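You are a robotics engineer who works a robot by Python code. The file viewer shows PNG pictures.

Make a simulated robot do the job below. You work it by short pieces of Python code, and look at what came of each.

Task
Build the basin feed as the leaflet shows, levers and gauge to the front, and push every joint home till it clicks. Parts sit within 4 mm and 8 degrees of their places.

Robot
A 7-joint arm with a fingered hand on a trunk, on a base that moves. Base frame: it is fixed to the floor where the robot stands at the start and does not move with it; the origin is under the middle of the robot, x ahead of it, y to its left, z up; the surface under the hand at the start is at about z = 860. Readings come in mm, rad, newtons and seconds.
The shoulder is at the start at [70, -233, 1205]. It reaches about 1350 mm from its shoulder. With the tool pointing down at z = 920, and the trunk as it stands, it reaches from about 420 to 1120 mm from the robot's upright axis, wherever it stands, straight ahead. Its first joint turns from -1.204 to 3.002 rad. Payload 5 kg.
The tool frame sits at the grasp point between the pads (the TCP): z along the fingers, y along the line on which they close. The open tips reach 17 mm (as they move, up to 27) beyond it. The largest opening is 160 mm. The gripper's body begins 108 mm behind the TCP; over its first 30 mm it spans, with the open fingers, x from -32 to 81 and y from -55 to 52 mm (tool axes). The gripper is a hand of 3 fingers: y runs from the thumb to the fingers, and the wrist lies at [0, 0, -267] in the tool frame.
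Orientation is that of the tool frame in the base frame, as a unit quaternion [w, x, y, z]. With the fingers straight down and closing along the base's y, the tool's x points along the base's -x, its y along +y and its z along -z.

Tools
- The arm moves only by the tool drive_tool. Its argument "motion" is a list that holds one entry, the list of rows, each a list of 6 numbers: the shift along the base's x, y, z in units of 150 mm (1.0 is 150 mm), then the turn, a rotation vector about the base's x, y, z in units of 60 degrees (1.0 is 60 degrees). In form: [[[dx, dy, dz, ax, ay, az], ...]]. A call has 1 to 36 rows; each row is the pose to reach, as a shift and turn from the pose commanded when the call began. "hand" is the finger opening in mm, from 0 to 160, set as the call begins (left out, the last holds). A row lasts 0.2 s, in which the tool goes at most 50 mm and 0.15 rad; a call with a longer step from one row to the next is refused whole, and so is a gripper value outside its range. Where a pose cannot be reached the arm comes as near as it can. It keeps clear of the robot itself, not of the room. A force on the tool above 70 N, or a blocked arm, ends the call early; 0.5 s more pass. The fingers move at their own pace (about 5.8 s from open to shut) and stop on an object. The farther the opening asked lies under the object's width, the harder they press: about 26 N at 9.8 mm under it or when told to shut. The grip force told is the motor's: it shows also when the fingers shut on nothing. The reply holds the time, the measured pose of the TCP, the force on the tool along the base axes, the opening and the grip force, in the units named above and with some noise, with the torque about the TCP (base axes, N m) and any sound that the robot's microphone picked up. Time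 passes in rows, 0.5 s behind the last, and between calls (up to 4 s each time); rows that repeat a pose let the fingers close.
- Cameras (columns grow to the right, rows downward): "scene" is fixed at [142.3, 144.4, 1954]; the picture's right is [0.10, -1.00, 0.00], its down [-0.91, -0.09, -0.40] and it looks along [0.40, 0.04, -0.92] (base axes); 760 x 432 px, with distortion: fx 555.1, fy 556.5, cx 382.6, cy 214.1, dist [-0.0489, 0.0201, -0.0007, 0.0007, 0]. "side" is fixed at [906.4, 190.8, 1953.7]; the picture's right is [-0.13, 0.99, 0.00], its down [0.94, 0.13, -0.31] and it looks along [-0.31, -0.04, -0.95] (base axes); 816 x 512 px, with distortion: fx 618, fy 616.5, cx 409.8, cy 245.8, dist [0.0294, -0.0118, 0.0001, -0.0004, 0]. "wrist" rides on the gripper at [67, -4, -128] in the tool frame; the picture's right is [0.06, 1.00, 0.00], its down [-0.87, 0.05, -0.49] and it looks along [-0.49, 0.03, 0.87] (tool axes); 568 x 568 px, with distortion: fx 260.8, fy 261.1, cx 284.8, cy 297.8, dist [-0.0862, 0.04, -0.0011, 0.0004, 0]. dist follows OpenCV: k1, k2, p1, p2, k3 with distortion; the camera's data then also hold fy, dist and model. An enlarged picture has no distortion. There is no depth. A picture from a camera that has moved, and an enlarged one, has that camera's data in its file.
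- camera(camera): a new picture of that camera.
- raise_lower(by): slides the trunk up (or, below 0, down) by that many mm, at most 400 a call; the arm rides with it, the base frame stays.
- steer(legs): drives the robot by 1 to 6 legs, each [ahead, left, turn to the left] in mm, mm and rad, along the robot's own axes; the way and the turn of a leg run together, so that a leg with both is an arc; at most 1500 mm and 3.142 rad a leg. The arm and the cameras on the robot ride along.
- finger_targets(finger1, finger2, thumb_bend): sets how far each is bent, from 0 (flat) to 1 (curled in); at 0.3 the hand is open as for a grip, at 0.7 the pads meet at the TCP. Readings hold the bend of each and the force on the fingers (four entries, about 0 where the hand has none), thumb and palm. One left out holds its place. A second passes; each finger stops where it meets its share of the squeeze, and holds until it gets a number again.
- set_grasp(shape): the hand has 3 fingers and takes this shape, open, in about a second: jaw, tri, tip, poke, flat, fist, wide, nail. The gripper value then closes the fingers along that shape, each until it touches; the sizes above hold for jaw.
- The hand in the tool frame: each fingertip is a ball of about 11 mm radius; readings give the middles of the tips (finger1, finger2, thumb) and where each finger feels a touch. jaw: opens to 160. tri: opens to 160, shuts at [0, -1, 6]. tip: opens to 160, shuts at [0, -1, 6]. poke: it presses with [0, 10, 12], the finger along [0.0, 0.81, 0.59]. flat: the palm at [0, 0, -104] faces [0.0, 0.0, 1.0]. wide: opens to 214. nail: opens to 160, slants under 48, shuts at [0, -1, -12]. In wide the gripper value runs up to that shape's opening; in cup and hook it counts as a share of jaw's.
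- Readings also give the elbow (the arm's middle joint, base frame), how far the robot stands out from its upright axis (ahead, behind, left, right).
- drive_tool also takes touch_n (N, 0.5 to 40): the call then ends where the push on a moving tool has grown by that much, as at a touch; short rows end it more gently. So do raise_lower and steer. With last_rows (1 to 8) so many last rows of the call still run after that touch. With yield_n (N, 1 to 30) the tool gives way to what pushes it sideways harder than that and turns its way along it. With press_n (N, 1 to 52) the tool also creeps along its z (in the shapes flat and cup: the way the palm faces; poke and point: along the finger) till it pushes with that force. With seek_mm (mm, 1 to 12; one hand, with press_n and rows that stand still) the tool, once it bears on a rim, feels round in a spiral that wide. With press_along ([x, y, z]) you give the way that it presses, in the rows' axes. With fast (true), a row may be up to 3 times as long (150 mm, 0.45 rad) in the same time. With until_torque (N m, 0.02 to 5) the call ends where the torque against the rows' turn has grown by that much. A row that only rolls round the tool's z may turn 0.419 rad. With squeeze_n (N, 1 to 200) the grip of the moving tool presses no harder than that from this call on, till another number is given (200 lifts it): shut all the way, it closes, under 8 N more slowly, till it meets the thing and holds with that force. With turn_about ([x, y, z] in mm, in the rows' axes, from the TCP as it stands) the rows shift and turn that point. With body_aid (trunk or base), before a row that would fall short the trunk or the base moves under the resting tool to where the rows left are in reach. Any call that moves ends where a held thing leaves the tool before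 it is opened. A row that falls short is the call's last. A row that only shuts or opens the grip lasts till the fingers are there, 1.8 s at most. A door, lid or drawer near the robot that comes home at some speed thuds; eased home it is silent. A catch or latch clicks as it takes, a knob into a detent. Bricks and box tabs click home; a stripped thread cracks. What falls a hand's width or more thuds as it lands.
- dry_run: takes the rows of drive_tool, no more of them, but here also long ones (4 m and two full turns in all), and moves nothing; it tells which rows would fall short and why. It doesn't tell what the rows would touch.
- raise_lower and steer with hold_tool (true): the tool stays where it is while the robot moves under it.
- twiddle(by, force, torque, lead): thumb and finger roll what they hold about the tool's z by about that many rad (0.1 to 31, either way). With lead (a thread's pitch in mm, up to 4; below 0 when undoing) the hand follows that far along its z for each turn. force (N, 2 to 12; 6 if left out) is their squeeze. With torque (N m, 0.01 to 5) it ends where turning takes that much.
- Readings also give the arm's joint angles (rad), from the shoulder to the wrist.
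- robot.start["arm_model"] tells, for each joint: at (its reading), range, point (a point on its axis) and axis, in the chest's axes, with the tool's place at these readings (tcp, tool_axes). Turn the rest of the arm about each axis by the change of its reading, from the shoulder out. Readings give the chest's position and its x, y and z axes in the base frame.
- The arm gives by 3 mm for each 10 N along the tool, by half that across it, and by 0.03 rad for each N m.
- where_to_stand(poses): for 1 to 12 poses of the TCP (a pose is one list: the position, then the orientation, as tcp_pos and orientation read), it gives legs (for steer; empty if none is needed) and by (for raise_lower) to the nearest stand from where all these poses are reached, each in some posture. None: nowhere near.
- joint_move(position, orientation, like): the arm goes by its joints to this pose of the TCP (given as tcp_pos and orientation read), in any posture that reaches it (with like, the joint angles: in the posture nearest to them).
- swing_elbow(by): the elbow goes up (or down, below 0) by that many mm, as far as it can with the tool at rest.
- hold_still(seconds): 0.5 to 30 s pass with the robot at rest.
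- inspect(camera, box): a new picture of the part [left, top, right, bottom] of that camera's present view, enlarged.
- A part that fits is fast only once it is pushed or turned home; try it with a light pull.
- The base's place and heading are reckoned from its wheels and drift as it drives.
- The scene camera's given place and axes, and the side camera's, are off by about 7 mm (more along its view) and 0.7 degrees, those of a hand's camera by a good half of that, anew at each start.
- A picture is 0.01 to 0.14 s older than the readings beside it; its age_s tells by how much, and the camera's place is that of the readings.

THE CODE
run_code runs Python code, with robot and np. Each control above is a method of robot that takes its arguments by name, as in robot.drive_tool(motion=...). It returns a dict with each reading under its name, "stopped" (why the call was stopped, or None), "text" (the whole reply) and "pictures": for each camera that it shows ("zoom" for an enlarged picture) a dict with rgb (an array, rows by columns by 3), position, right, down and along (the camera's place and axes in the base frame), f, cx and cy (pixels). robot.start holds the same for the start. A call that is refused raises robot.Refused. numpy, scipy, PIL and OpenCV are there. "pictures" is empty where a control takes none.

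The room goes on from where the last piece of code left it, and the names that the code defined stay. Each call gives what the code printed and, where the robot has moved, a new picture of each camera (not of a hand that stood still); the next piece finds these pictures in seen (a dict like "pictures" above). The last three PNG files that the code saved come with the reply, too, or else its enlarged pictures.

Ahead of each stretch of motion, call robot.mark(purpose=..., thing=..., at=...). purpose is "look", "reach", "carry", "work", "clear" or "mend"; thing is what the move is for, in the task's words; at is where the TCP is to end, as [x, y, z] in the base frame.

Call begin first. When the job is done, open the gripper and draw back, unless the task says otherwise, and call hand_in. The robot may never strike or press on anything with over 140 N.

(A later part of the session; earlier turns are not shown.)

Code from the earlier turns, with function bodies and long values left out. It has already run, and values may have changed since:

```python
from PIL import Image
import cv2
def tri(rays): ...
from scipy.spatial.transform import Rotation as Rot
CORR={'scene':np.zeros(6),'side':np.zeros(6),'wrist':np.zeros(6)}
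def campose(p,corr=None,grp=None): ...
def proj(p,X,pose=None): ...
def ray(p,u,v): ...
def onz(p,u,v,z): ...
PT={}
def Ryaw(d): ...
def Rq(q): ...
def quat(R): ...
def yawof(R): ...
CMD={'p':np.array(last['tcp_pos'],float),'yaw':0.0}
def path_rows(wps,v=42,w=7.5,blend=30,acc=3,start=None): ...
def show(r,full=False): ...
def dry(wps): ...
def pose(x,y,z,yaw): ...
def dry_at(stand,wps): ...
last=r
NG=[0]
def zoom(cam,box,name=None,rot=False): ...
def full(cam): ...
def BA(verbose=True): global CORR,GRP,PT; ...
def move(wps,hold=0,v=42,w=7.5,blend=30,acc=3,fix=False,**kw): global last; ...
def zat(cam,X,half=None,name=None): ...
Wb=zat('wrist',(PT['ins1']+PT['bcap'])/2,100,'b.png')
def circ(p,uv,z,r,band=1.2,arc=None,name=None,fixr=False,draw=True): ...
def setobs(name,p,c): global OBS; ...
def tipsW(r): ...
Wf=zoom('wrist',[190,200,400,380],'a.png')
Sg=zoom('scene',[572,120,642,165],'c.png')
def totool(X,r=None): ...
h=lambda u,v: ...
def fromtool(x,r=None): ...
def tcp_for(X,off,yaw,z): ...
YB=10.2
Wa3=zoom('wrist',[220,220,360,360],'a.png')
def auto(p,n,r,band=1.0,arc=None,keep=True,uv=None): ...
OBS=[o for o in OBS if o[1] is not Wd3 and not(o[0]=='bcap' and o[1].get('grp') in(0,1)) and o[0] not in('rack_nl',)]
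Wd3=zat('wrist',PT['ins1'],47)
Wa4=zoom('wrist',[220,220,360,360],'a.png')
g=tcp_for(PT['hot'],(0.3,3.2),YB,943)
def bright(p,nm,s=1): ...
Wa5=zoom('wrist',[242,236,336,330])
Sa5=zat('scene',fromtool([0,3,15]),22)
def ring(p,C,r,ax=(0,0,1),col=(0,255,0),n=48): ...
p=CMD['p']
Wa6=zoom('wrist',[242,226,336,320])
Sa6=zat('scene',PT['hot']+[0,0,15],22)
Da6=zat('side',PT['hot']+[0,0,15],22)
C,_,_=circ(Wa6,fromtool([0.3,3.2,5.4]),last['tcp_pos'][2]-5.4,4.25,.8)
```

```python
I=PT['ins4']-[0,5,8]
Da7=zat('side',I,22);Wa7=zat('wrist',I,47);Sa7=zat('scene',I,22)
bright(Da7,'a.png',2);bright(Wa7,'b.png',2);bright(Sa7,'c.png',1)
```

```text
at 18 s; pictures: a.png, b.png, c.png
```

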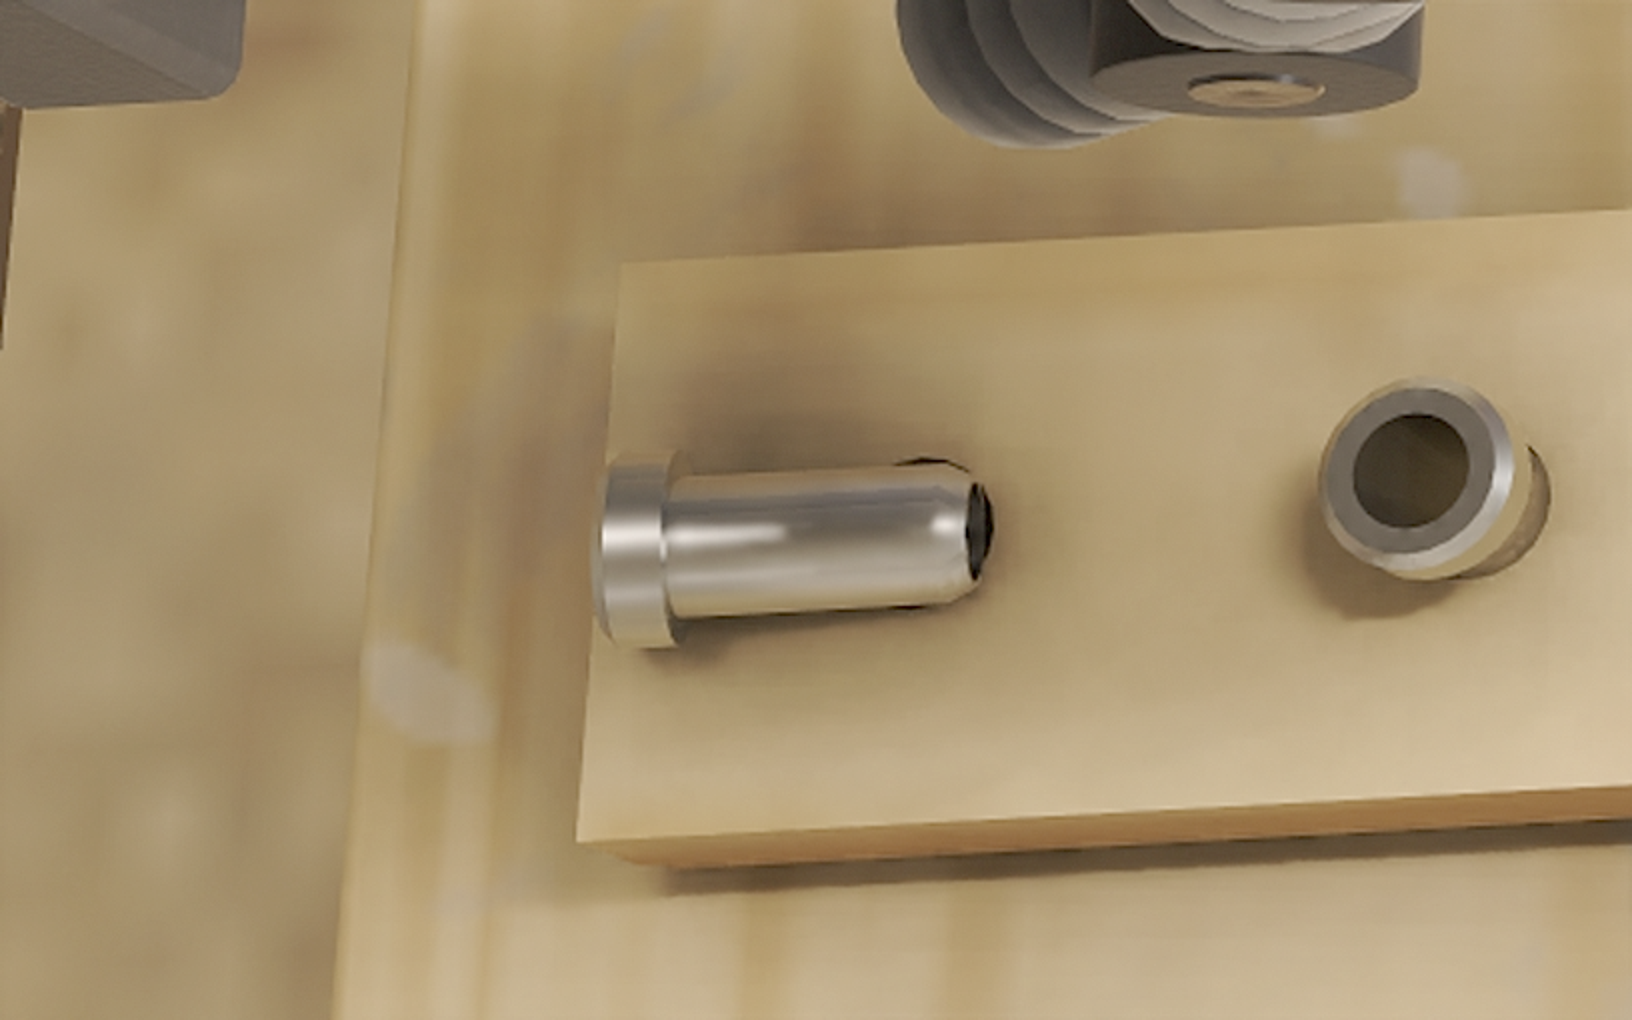

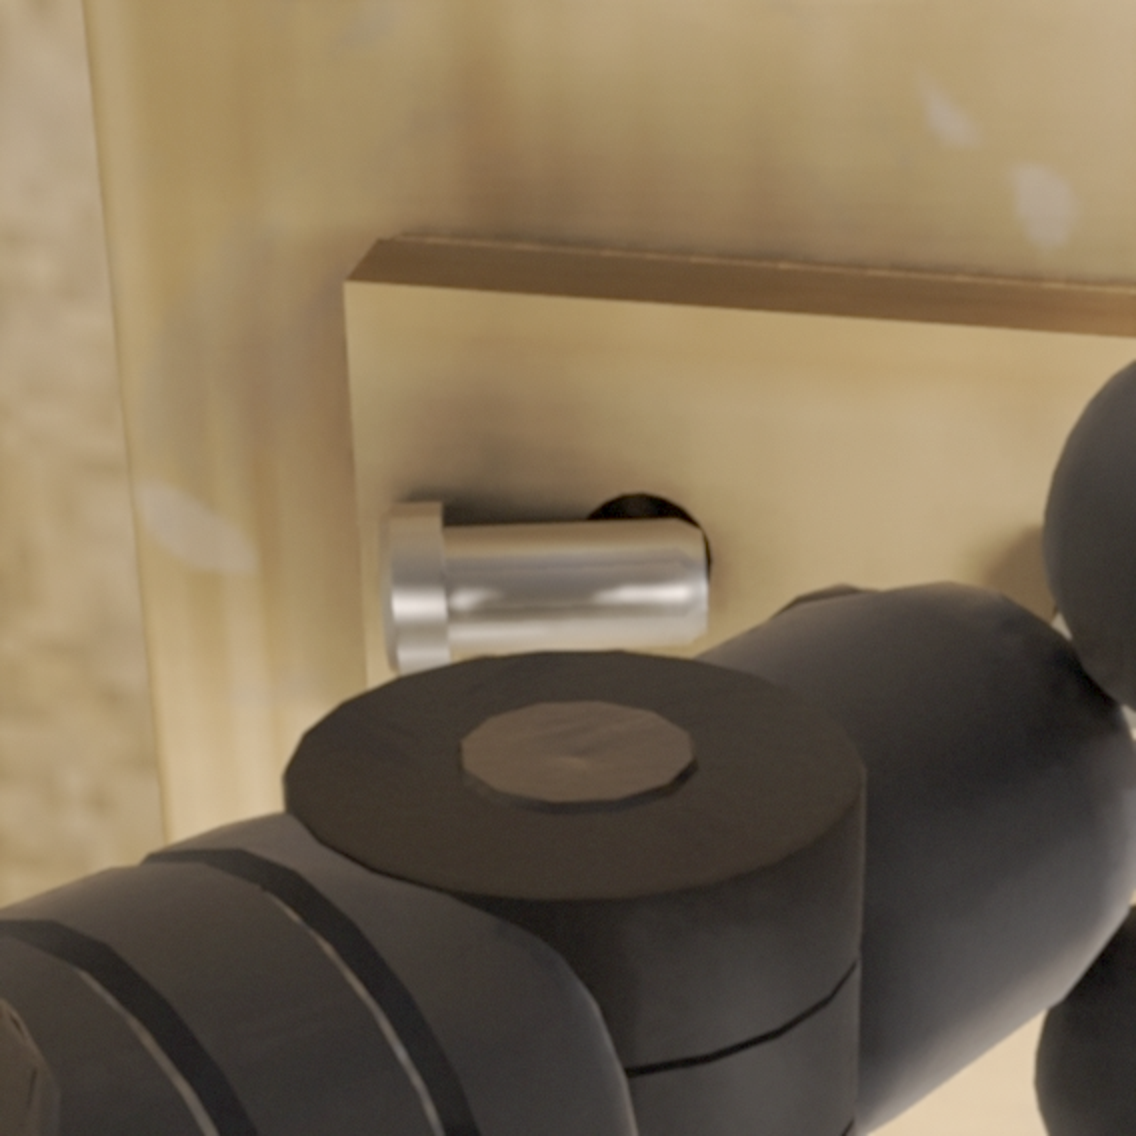

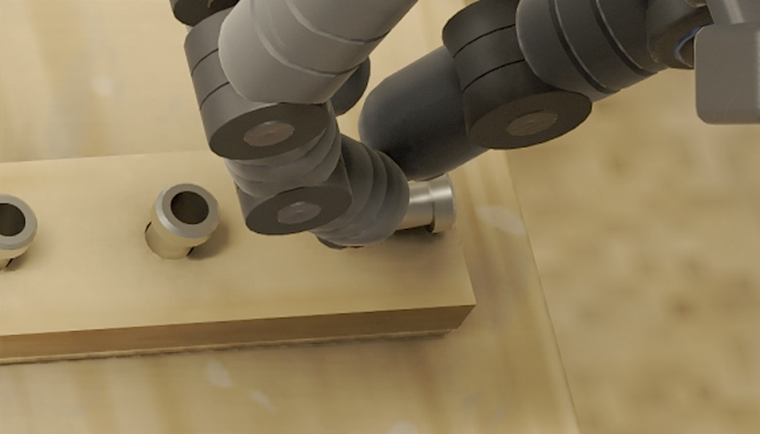

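```python
r2={'tcp_pos':[770.5,-270.3,967.2],'orientation':quat(Ryaw(9.87))}
X,e=tri([ray(Wf,*h(250,437)),ray(Sg,*h(950,626))]);print('thumb nail',totool(X,r2),e[0])
X,e=tri([ray(Wf,*h(708,424)),ray(Sg,*h(548,673))]);print('f1 tip',totool(X,r2),e[0])
X,e=tri([ray(Wf,*h(290,532)),ray(Sg,*h(912,523))]);print('th tip',totool(X,r2),e[0])
for z in (12,15,18,21): print(z,totool(onz(Sg,*h(505,770),967.2-z),r2),totool(onz(Wf,*h(680,582),967.2-z),r2))
Wb7=zat('wrist',PT['bvalve'],47);auto(Wb7,'bvalve',10,1.2)
Wc7=zat('wrist',PT['bcap'],47);auto(Wc7,'bcap',10,1.0)
Wd7=zat('wrist',(PT['tee_b']+PT['tee_k'])/2,60);auto(Wd7,'tee_b',10,1.2);auto(Wd7,'tee_k',10,1.2)
robot.mark(purpose='mend',thing='pipe insert (change to fingertip pinch)',at=last['tcp_pos'])
r=robot.set_grasp(shape='tip');last=r;NG[0]+=1;show(r,True)
Image.fromarray(np.hstack([Wb7['ov'],Wc7['ov'],Wd7['ov']])).save('a.png')
```

```text
thumb nail [  6.66 -29.85  16.4 ] [0.18 0.1  0.07]
f1 tip [16.05 21.31  5.06] [-0.09 -0.04 -0.04]
th tip [ -1.07 -23.88   7.25] [-0.05 -0.02 -0.03]
12 [23.77 25.28 12.  ] [-6.76 21.89 12.  ]
15 [22.18 23.81 15.  ] [-8.34 22.4  15.  ]
18 [20.6  22.35 18.  ] [-9.92 22.9  18.  ]
21 [19.01 20.88 21.  ] [-11.49  23.4   21.  ]
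bvalve wrist C [ 671.68 -254.22  925.3 ] r 9.87 uv [283.9  291.35] mad 0.00
bcap wrist C [ 672.89 -169.43  890.72] r 9.98 uv [274.93 294.99] mad 0.00
tee_b wrist C [728.09 -33.03 934.81] r 9.81 uv [387.52 290.8 ] mad 0.03
tee_k wrist C [735.41 -74.13 934.79] r 9.85 uv [166.94 275.69] mad 0.03
t 18.8 tcp [733.1, -230.2, 985.1] yaw 10.33 tilt [ 0.36 -3.98] F [0.5, -0.3, -0.2] T [0.02, 0.01, -0.01] w 159.7 g 0.0 stop None
    time: 18.8 | tcp_pos: [733.1, -230.2, 985.1] | orientation: [0.0, -0.09, 0.996, -0.002] | ft_force: [0.5, -0.3, -0.2] | torque: [0.02, 0.01, -0.01] | width: 159.7 | grip_force: 0.0 | shape: tip | bend: [0.34, 0.32, 0.31] | finger forces: [0.0, 0.0, 0.1, 0.1, 0.0, 0.0] | fingertips: [[15.3, 81.5, 9.2], [-15.3, 87.0, 7.8], [0.4, -89.2, 5.9]] | joint angles: [2.32, 1.065, -2.307, 1.801, -1.443, 0.304, 0.623] | elbow: [374.9, -467.4, 1389.5] | trunk travel left (down, up): [-595.0, 345.0] | robot x, y, heading: [-51.4, 177.0, 0.174] | stands out: [756.0, 280.0, 280.0, 816.0] | chest position: [-44.2, 172.1, 1205.0] | chest axes: [[0.9843, 0.1762, -0.0036], [-0.1762, 0.9843, 0.0056], [0.0045, -0.0048, 1.0]]
at 19 s; pictures: scene, wrist, side, a.png
```

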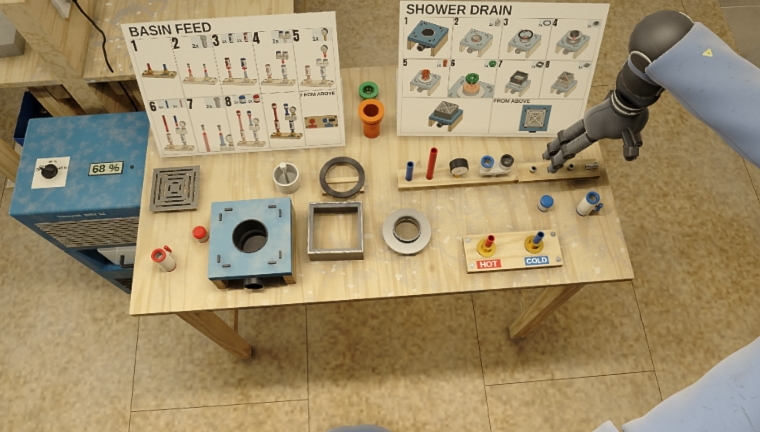

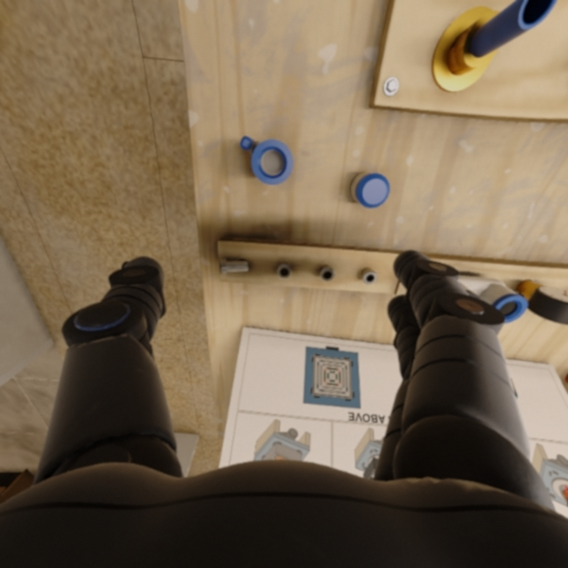

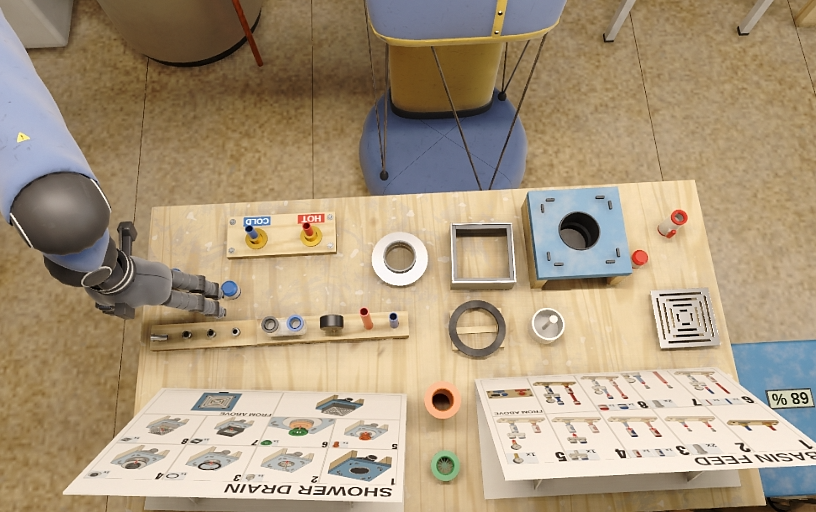

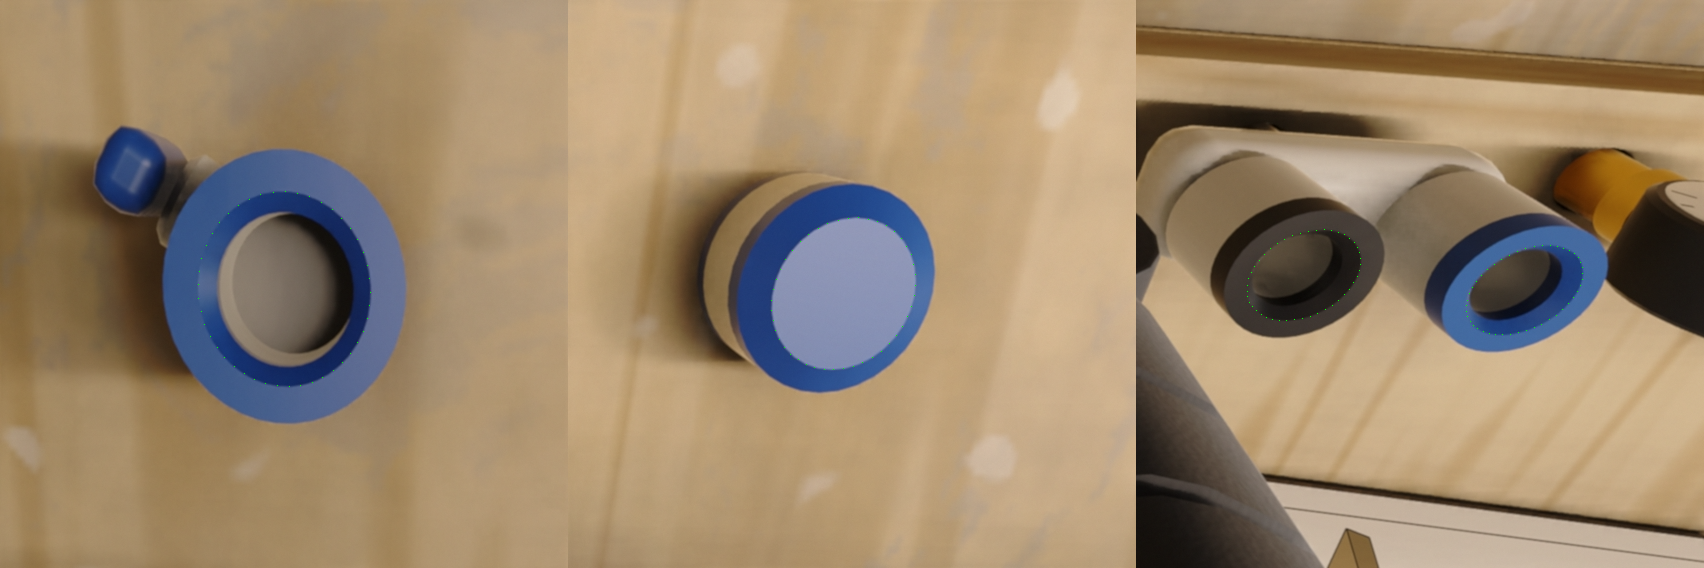

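```python
Wa8=zat('wrist',PT['ins2'],60)
for n in ('ins1','ins2','ins3'): auto(Wa8,n,4.25,.9)
Wb8=zat('wrist',PT['bvalve'],47);auto(Wb8,'bvalve',10,1.2)
Wc8=zat('wrist',PT['bcap'],47);auto(Wc8,'bcap',10,1.0)
auto(Sa6,'hot',7.5,.5,arc=(-110,50));auto(Da6,'hot',7.5,.5,arc=(120,300))
BA(['ins1','ins2','ins3','hot','cold','rackc'])
p0=robot.start['pictures']['wrist'];p0['cam']='wrist';campose(p0)
Rs=Rq(robot.start['orientation']);print(Rs.T@p0['R0'],Rs.T@(p0['position']-np.array(robot.start['tcp_pos'])))
Rl=Rq(last['orientation']);print(Rl.T@Wa8['R0'],Rl.T@(Wa8['position']-np.array(last['tcp_pos'])))
pf=full('scene');print([onz(pf,*uv,860) for uv in((397,135),(580,135))])
ps=full('side');print(tri([ray(pf,609,4),ray(ps,64,492)])[0],tri([ray(pf,400,1),ray(ps,403,501)])[0])
g=tcp_for(PT['ins3'],(0.3,3.2),100.2,891.5)
robot.mark(purpose='reach',thing='pipe insert for the hot stub',at=list(g[:3]))
move([(g[0]-8,g[1],975,85),(g[0],g[1],935,100.2)],v=10,w=4.2,fix=True,hand=16)
bright(zoom('wrist',[200,200,380,380]),'a.png')
```

```text
ins1 wrist C [ 747.07 -141.14  889.09] r 4.17 uv [479.45 300.01] mad 0.02
ins2 wrist C [ 754.52 -182.44  889.15] r 4.24 uv [278.55 286.18] mad 0.02
ins3 wrist C [ 762.01 -223.73  889.18] r 4.24 uv [ 75.86 272.39] mad 0.02
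bvalve wrist C [ 671.18 -254.54  925.3 ] r 9.96 uv [286.39 287.71] mad 0.00
bcap wrist C [ 672.2  -169.18  890.72] r 10.05 uv [276.43 287.75] mad 0.01
hot scene C [554.77 -42.73 935.02] r 7.48 uv [366.49 245.97] mad 0.02
hot side C [555.16 -42.97 935.02] r 7.49 uv [422.65 286.61] mad 0.01
rms 0.47093568086997634 {'scene': array([ 2.87,  3.34, -4.72, -2.84,  7.2 , -7.37]), 'side': array([-4.36, -0.38,  0.95,  5.46,  0.41,  9.72]), 'wrist': array([ 0.61, -0.93, -6.56,  1.55, -2.81, -7.93])}
  big rackc scene None [ 0.5  -2.09]
{0: array([-3.82,  2.22,  1.52,  3.54, -3.57,  3.56]), 1: array([ 0.03,  0.05, -0.  ,  1.82, -0.22, -1.8 ]), 2: array([ 0.37, -0.18,  0.45, -1.2 , -0.72,  0.61]), 4: array([-0.38, -0.02, -0.14, -0.77, -0.27, -0.06]), 7: array([-0.1 ,  0.05, -0.95,  0.12,  1.45, -0.61]), 8: array([ 0.13,  0.04,  0.32,  0.23, -0.31,  0.82])}
cold [ 572.86 -141.45  934.69] [0.44 0.71 1.14]
hot [555.14 -42.92 934.68] [0.54 0.72 1.13]
ins1 [ 747.25 -141.01  889.  ] [0.45 0.59 1.13]
ins2 [ 754.6  -182.28  889.08] [0.42 0.58 1.13]
ins3 [ 762.03 -223.59  889.12] [0.4  0.58 1.13]
rackc [ 752.15 -292.23  875.14] [0.4  0.6  1.26]
[[ 0.06 -0.87 -0.49]
 [ 1.    0.05  0.03]
 [-0.   -0.49  0.87]] [  65.66   -3.4  -127.57]
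[[ 0.06 -0.87 -0.49]
 [ 1.    0.06  0.03]
 [ 0.   -0.49  0.87]] [  67.04   -3.35 -128.66]
[array([817.05, 165.82, 860.  ]), array([ 863.3 , -257.26,  860.  ])]
[1004.06 -234.79 1123.7 ] [ 964.78  182.43 1121.58]
25 rows; cmd {'p': array([ 765.12, -222.73,  935.  ]), 'yaw': 100.2}
t 24.3 tcp [763.5, -223.8, 933.8] yaw 100.07 tilt [1.29 1.53] F [-0.1, 0.6, 0.7] T [0.01, 0.02, 0.02] w 15.2 g 0.1 stop None
    finger forces: [0.0, 0.1, 0.0, 0.0, 0.0, 0.1] | fingertips: [[15.1, 18.3, 5.9], [-15.2, 17.7, 5.5], [-0.4, -19.7, 4.8]] | joint angles: [2.276, 0.997, -2.412, 1.74, -1.29, 0.312, -0.935] | joints allow a turn about the tool's z of: [3.84, -2.094]
at 24 s; pictures: scene, wrist, side, a.png
```

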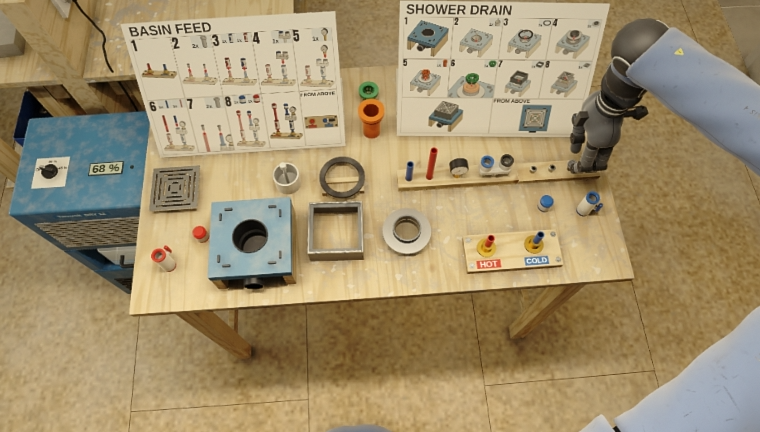

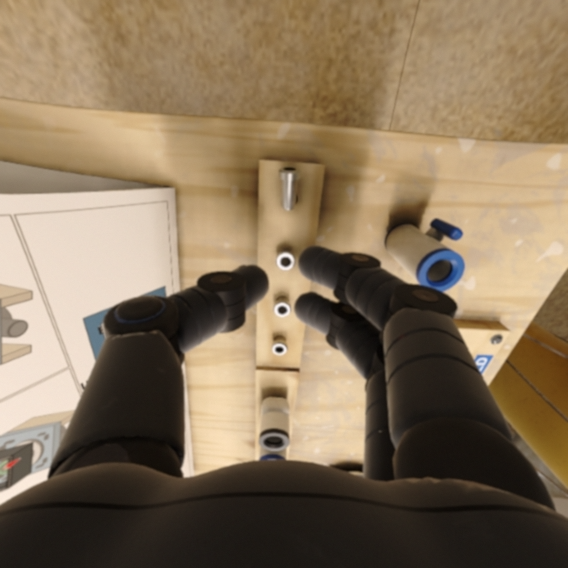

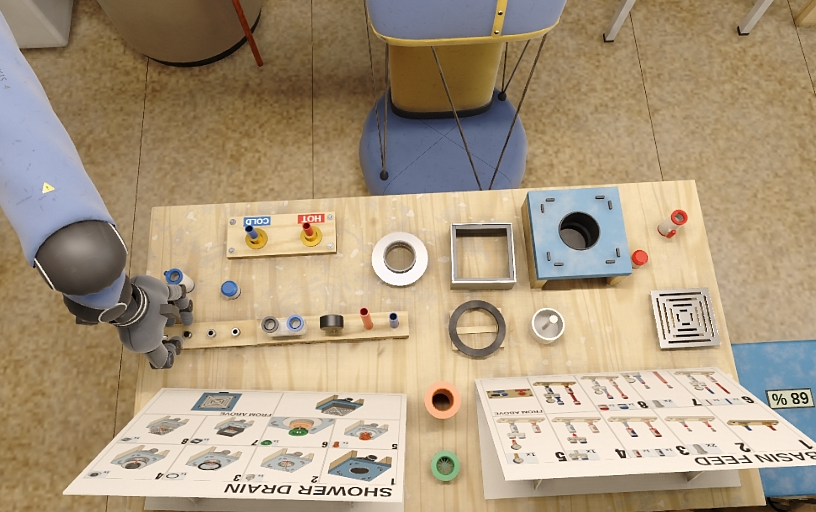

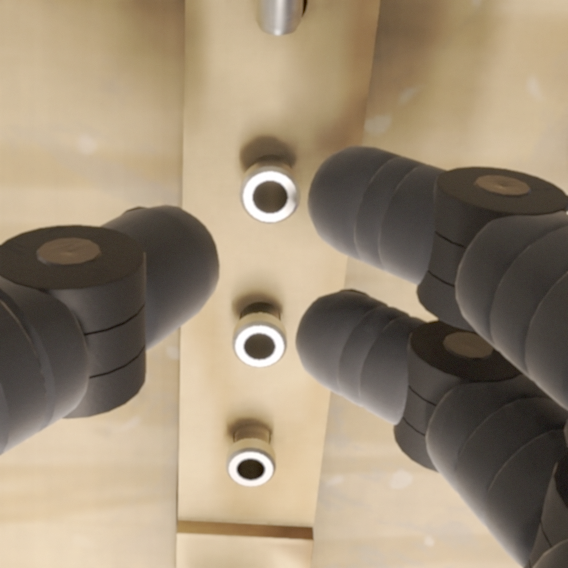

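```python
Wa9=zoom('wrist',[220,235,350,365])
for n in ('ins1','ins2','ins3'): auto(Wa9,n,4.2,.9)
Wb9=zat('wrist',PT['bvalve'],47);auto(Wb9,'bvalve',10,1.5,arc=(150,360))
Wc9=zoom('wrist',[242,140,336,234],'b.png')
Wd9=zat('wrist',PT['tee_k'],47);auto(Wd9,'tee_k',10,1.5)
BA(['ins1','ins2','ins3','hot','cold','rackc'])
Image.fromarray(np.hstack([Wa9['ov'],Wb9['ov'],Wd9['ov']])).save('a.png')
Rl=Rq(last['orientation']);print(Rl.T@Wa9['R0']*100,Rl.T@(Wa9['position']-np.array(last['tcp_pos'])))
```

```text
ins1 wrist C [ 748.35 -141.46  889.  ] r 4.12 uv [259.44 498.12] mad 0.02
ins2 wrist C [ 755.74 -182.59  889.08] r 4.16 uv [271.68 326.67] mad 0.02
ins3 wrist C [ 763.15 -223.74  889.12] r 4.19 uv [286.5  117.95] mad 0.02
bvalve wrist C [ 672.09 -254.6   925.12] r 9.58 uv [275.28 282.07] mad 0.05
tee_k wrist C [736.15 -73.82 934.7 ] r 9.82 uv [279.85 274.27] mad 0.03
rms 0.46872709156884323 {'scene': array([ 2.46,  4.91, -4.22, -0.87,  7.31, -6.33]), 'side': array([-4.61, -1.33,  0.9 ,  3.81,  0.92, 10.57]), 'wrist': array([ 0.93, -1.09, -6.3 , -1.03, -3.51, -7.01])}
  big rackc scene None [ 0.49 -2.05]
{0: array([-3.94,  2.32,  1.45,  4.15, -3.  ,  3.62]), 1: array([ 0.01,  0.09, -0.05,  2.39,  0.21, -1.87]), 2: array([ 0.38, -0.2 ,  0.35, -0.99, -1.14,  0.39]), 4: array([-0.45,  0.05, -0.2 , -1.  , -0.58,  0.02]), 7: array([-0.15,  0.01, -0.94,  0.37,  1.3 , -0.75]), 8: array([ 0.06, -0.01,  0.24,  0.19, -0.29,  0.47]), 9: array([ 0.18,  0.02,  0.25, -0.83,  0.25,  0.7 ])}
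cold [ 573.32 -141.08  934.27] [0.36 0.5  1.11]
hot [555.68 -42.53 934.26] [0.45 0.51 1.11]
ins1 [ 747.81 -140.77  888.94] [0.34 0.35 1.11]
ins2 [ 755.15 -182.03  889.01] [0.31 0.34 1.1 ]
ins3 [ 762.53 -223.3   889.08] [0.3  0.34 1.1 ]
rackc [ 752.57 -292.01  874.97] [0.33 0.39 1.24]
[[  6.2  -86.86 -49.16]
 [ 99.81   5.24   3.34]
 [ -0.32 -49.27  87.02]] [  66.45   -4.72 -129.18]
at 24 s; pictures: b.png, a.png
```

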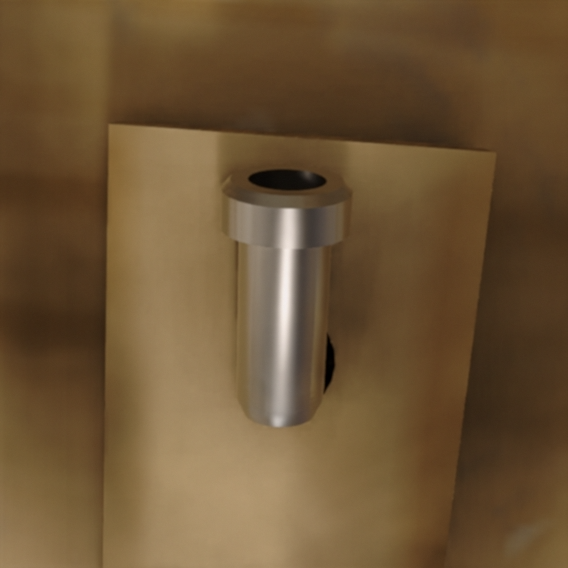

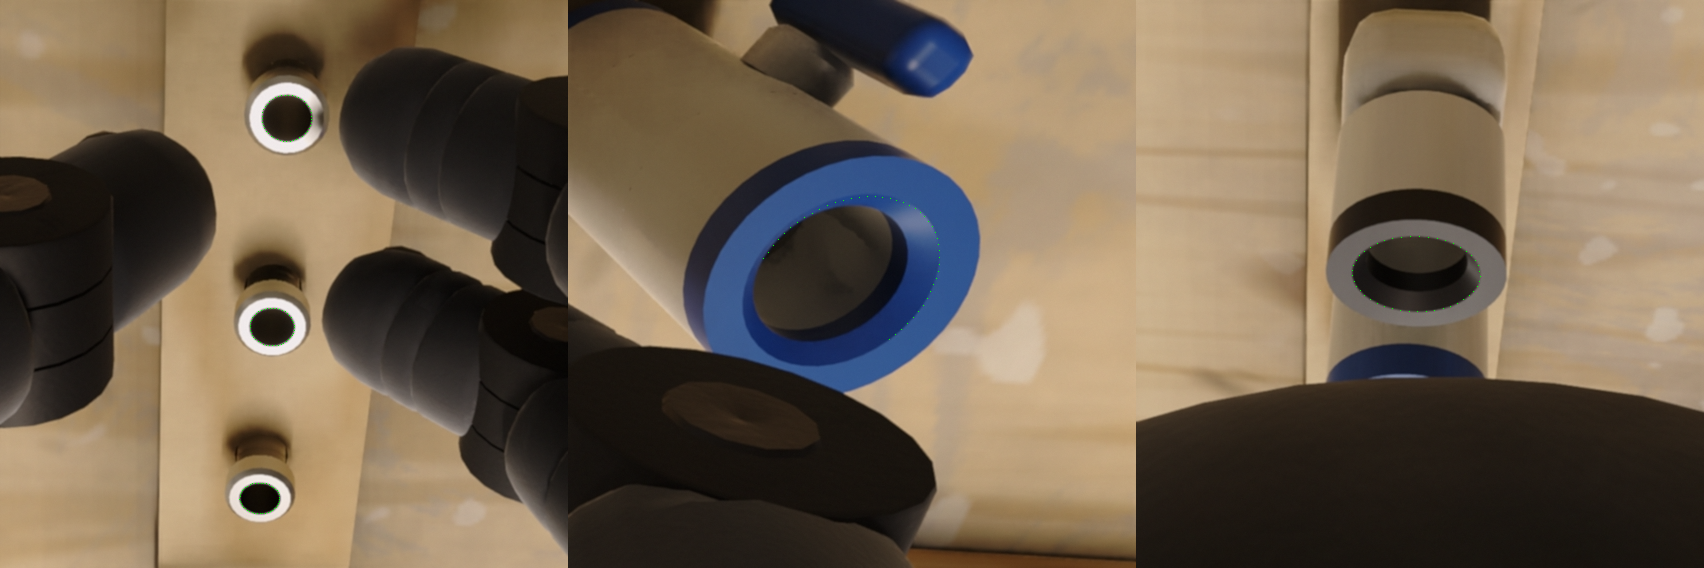

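```python
al=np.array([-0.4905,0.0305,0.871]);al/=np.linalg.norm(al);ri=np.cross(al,[0,0,1]);ri/=np.linalg.norm(ri);RM=np.array([ri,np.cross(al,ri),al]).T
campose(Wa4);Rt=Wa4['R0']@RM.T;print(RM,yawof(Rt),Rt[:2,2]*1000,Rt.T@(Wa4['position']-np.array([770.8,-269.2,894.6])))
PM=Rt.T@(Wa4['position']-np.array([770.8,-269.2,894.6]))
def toolpose(p):
    campose(p);Rt=p['R0']@RM.T
    return {'tcp_pos':p['position']-Rt@PM,'orientation':quat(Rt)}
def now():
    global last
    t=toolpose(full('wrist'));last=dict(last);last.update(t)
    R=Rq(t['orientation']);print('   now',t['tcp_pos'],'yaw %.2f'%yawof(R),R[:2,2]*1000);return t
now()
g=tcp_for(PT['ins3'],(0.6,3.2),100.2,891.9)
move([(g[0],g[1],905,100.2),g],v=12,acc=2,fix=True,touch_n=5);now()
Wa10=zoom('wrist',[242,236,336,330])
C,_,_=circ(Wa10,PT['ins3'],PT['ins3'][2],4.25,.9);print(totool(C));bright(Wa10,'a.png')
Da10=zat('side',PT['ins3'],22);bright(Da10,'b.png');Sa10=zat('scene',PT['ins3'],22);bright(Sa10,'c.png')
```

```text
[[ 0.06 -0.87 -0.49]
 [ 1.    0.05  0.03]
 [-0.   -0.49  0.87]] 10.360720600614322 [-2.07  1.5 ] [  67.13   -2.07 -127.59]
   now [ 765.55 -222.58  935.49] yaw 100.06 [-2.23  2.25]
6 rows; cmd {'p': array([ 765.57, -222.15,  891.9 ]), 'yaw': 100.2}
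t 27.0 tcp [765.5, -221.9, 894.3] yaw 100.55 tilt [6.65 4.88] F [0.2, 0.6, 0.0] T [0.01, 0.05, 0.01] w 16.0 g 0.0 stop stopped in row 6: the force on the tool changed by as much as was asked; the commanded pose now lies on the row's line, as far along as the tool got
    finger forces: [0.2, 0.3, 0.0, 0.0, 0.1, 0.0] | fingertips: [[15.1, 18.3, 5.9], [-15.2, 17.7, 5.5], [-0.4, -19.7, 4.8]] | touch: [-, [-11.1, 16.7, 17.6], -] | joint angles: [2.19, 1.023, -2.36, 1.747, -1.272, 0.253, -0.937] | joints allow a turn about the tool's z of: [4.014, -2.094] | stopped in row 6: the force on the tool changed by as much as was asked; the commanded pose now lies on the row's line, as far along as the tool got
   now [ 766.92 -219.76  894.55] yaw 100.50 [6.16 6.32]
None wrist C [ 763.34 -222.91  889.08] r 5.22 uv [277.23 293.21] mad 0.08
[2.47 4.13 5.42]
at 27 s; pictures: scene, wrist, side, a.png, b.png, c.png
```

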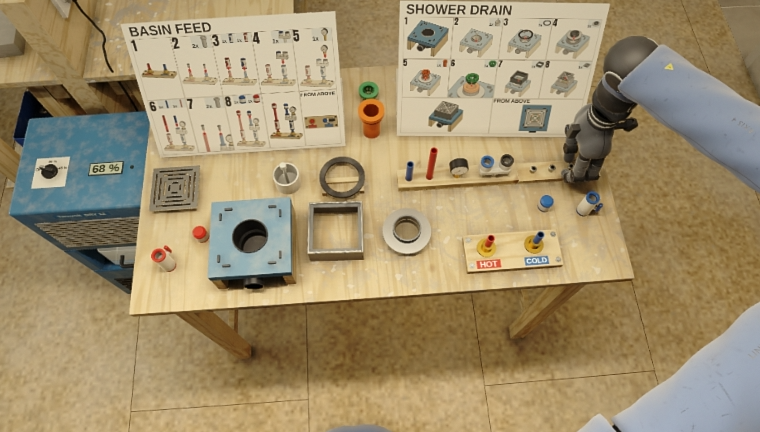

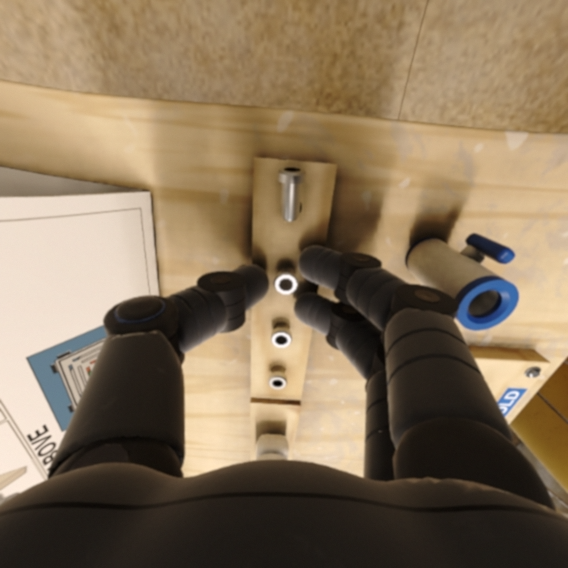

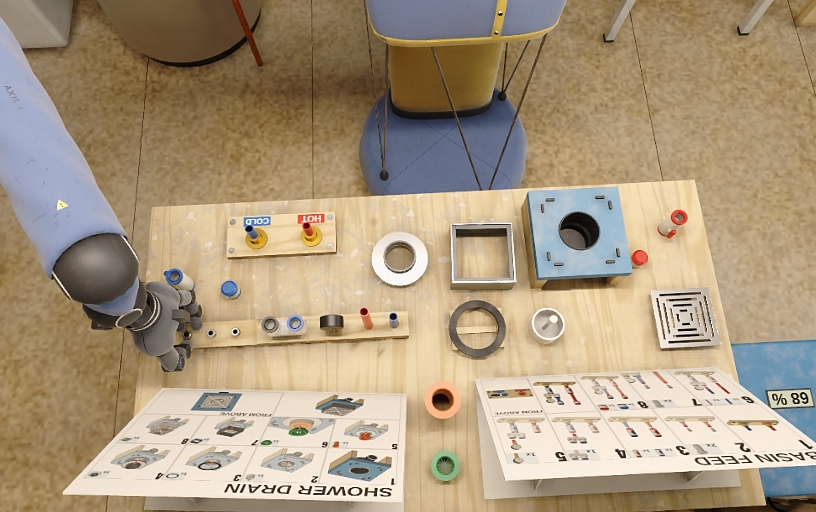

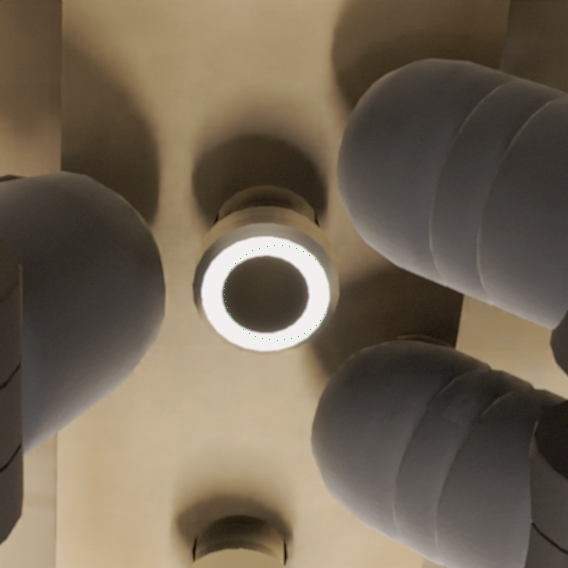

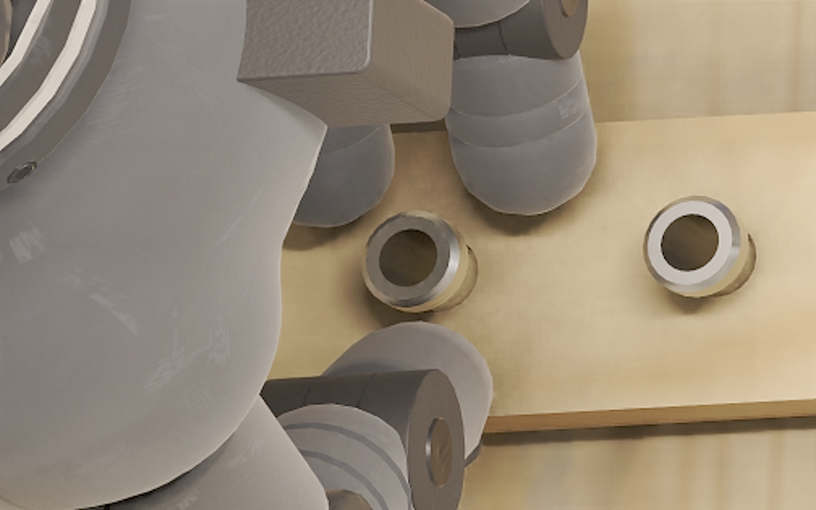

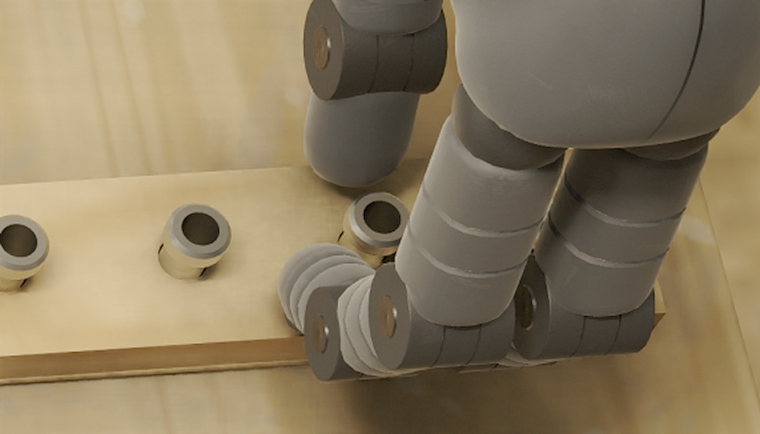

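```python
PM=np.array([66.6,-3.7,-128.1])
def tview(p,z=5,half=22,s=14):
    t=toolpose(p);xs=np.arange(half,-half,-1/s);ys=np.arange(-half,half,1/s)
    G=np.stack(np.meshgrid(xs,ys,[z],indexing='ij'),-1)[:,:,0]
    q=proj(p,np.array(t['tcp_pos'])+G@Rq(t['orientation']).T,campose(p,CORR,{}))
    im=cv2.remap(p['rgb'],q[...,0].astype(np.float32),q[...,1].astype(np.float32),cv2.INTER_CUBIC)
    return (255*(im/255.)**.5).astype(np.uint8)
Image.fromarray(np.hstack([tview(p) for p in (Wa3,Wa4,Wa5)])).save('a.png')
for p,uv in((Wa3,(281,275)),(Wa4,(273,272)),(Wa5,(274,307)),(Wa10,(266,294))):
    q=dict(p);q.pop('grp');t=toolpose(p)
    C,_,_=circ(q,uv,t['tcp_pos'][2]-5,4.25,.5,draw=False);print(totool(C,t),t['tcp_pos'])
```

```text
None wrist C [ 769.57 -264.15  889.08] r 4.26 uv [280.9  275.33] mad 0.01
[-0.26  3.49  5.01] [ 769.96 -267.64  894.08]
None wrist C [ 769.46 -265.55  889.09] r 4.30 uv [272.36 272.52] mad 0.06
[0.12 2.19 5.  ] [ 769.98 -267.69  894.09]
None wrist C [ 769.85 -266.95  915.77] r 4.32 uv [273.19 309.09] mad 0.07
[0.12 2.23 5.  ] [ 770.38 -269.13  920.77]
None wrist C [ 764.46 -222.44  889.02] r 4.25 uv [265.   294.46] mad 0.01
[1.68 1.31 4.98] [ 765.41 -220.58  894.02]
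at 27 s; pictures: a.png
```

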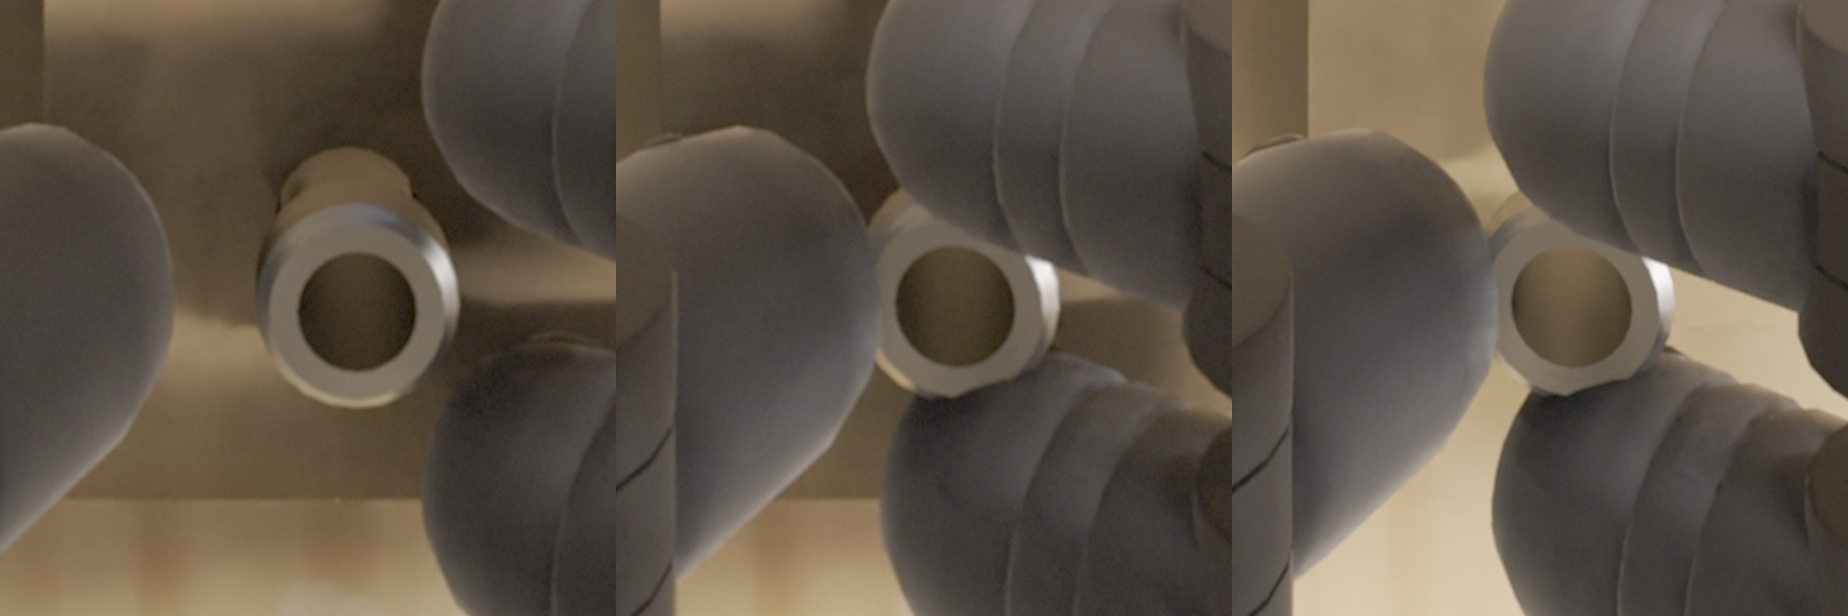

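```python
def go(wps,hold=0,v=42,w=7.5,blend=30,acc=3,dry_=False,start=None,**kw):
    """wps: list of (position, rotation matrix); starts from the settled pose"""
    global last
    st=start or toolpose(full('wrist'));p0=np.array(st['tcp_pos']);Rs=Rq(st['orientation'])
    Ps=[p0]+[np.array(x[0],float) for x in wps];Rr=[Rs]+[x[1] for x in wps]
    rv=[Rot.from_matrix(Rr[i+1]@Rr[i].T).as_rotvec() for i in range(len(wps))]
    ang=np.r_[0,np.cumsum([np.degrees(np.linalg.norm(x))+1e-4 for x in rv])]
    rows=path_rows([np.r_[Ps[i],ang[i]] for i in range(1,len(Ps))],v,w,blend,acc,start={'p':p0,'yaw':0.})
    for row in rows:
        a=row[5]*60;i=min(max(np.searchsorted(ang,a)-1,0),len(rv)-1);f=(a-ang[i])/(ang[i+1]-ang[i])
        row[3:]=((Rot.from_rotvec(rv[i]*f)*Rot.from_matrix(Rr[i]@Rs.T)).as_rotvec()/(np.pi/3)).tolist()
    rows+=[rows[-1]]*hold
    if dry_: print(len(rows),robot.dry_run(motion=[rows])['text']);return
    r=robot.drive_tool(motion=[rows],**kw);last=r;NG[0]+=1
    print(len(rows),'rows; aim',Ps[-1]);show(r);t=now()
    print('   err',t['tcp_pos']-Ps[-1],Rot.from_matrix(Rq(t['orientation'])@Rr[-1].T).as_rotvec()*1000)
    return r
def still(n,**kw):
    global last
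    r=robot.drive_tool(motion=[[[0]*6]*n],**kw);last=r;NG[0]+=1;show(r);now();return r
def Rt(ax,ay): return Rot.from_rotvec(np.radians([ax,ay,0])).as_matrix()
def place(X,off,R): return (np.array(X,float)-R@np.array(off,float),R)
RP=Ryaw(100.2)@Rt(-3,-1.5)
OFF=np.array([7.8,-0.9,5.0])
I3=np.array([*circ(Wa10,(266,294),889.05,4.25,.5)[0][:2],889.05]);print(I3,PT['ins3'])
G=place(I3,OFF,RP)
robot.mark(purpose='reach',thing='pipe insert for the hot stub',at=list(G[0]))
go([G],v=4,w=2,acc=1)
def look_ins(z=5.0,uv=None,guess=OFF):
    p=zoom('wrist',[242,226,336,320]);q=dict(p);q.pop('grp');t=toolpose(p)
    X=fromtool([guess[0],guess[1],z],t)
    C,_,_=circ(q,X if uv is None else uv,X[2],4.25,1.2);C,_,_=circ(q,C,X[2],4.25,.5);print('   in tool',totool(C,t));return q,C
q,C=look_ins();bright(q,'a.png');Da10=zat('side',PT['ins3'],22);bright(Da10,'b.png')
```

```text
None wrist C [ 764.47 -222.46  889.05] r 4.25 uv [264.99 294.46] mad 0.01
[ 764.47 -222.46  889.05] [ 762.53 -223.3   889.08]
3 rows; aim [ 762.49 -215.03  894.29]
t 28.5 tcp [759.6, -218.2, 894.6] yaw 100.14 tilt [-59.06  10.36] F [1.2, 0.9, 0.3] T [0.02, -0.06, 0.0] w 17.8 g 0.1 stop None
    finger forces: [0.0, 0.0, 0.1, 0.0, 1.8, 0.0] | fingertips: [[15.1, 18.3, 5.9], [-15.2, 17.7, 5.5], [0.4, -20.6, 5.1]] | touch: [-, -, [-2.3, -23.7, 19.2]] | joint angles: [2.173, 0.993, -2.356, 1.707, -1.302, 0.319, -0.949] | joints allow a turn about the tool's z of: [4.014, -2.094]
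   now [ 761.43 -216.93  894.85] yaw 100.19 [-56.87  11.64]
   err [-1.06 -1.9   0.56] [-4.85  0.74  0.04]
None wrist C [ 763.62 -223.31  889.64] r 4.25 uv [241.79 306.24] mad 0.01
None wrist C [ 763.61 -223.31  889.64] r 4.25 uv [241.82 306.3 ] mad 0.01
   in tool [ 6.78 -1.29  5.  ]
at 29 s; pictures: scene, wrist, side, a.png, b.png
```

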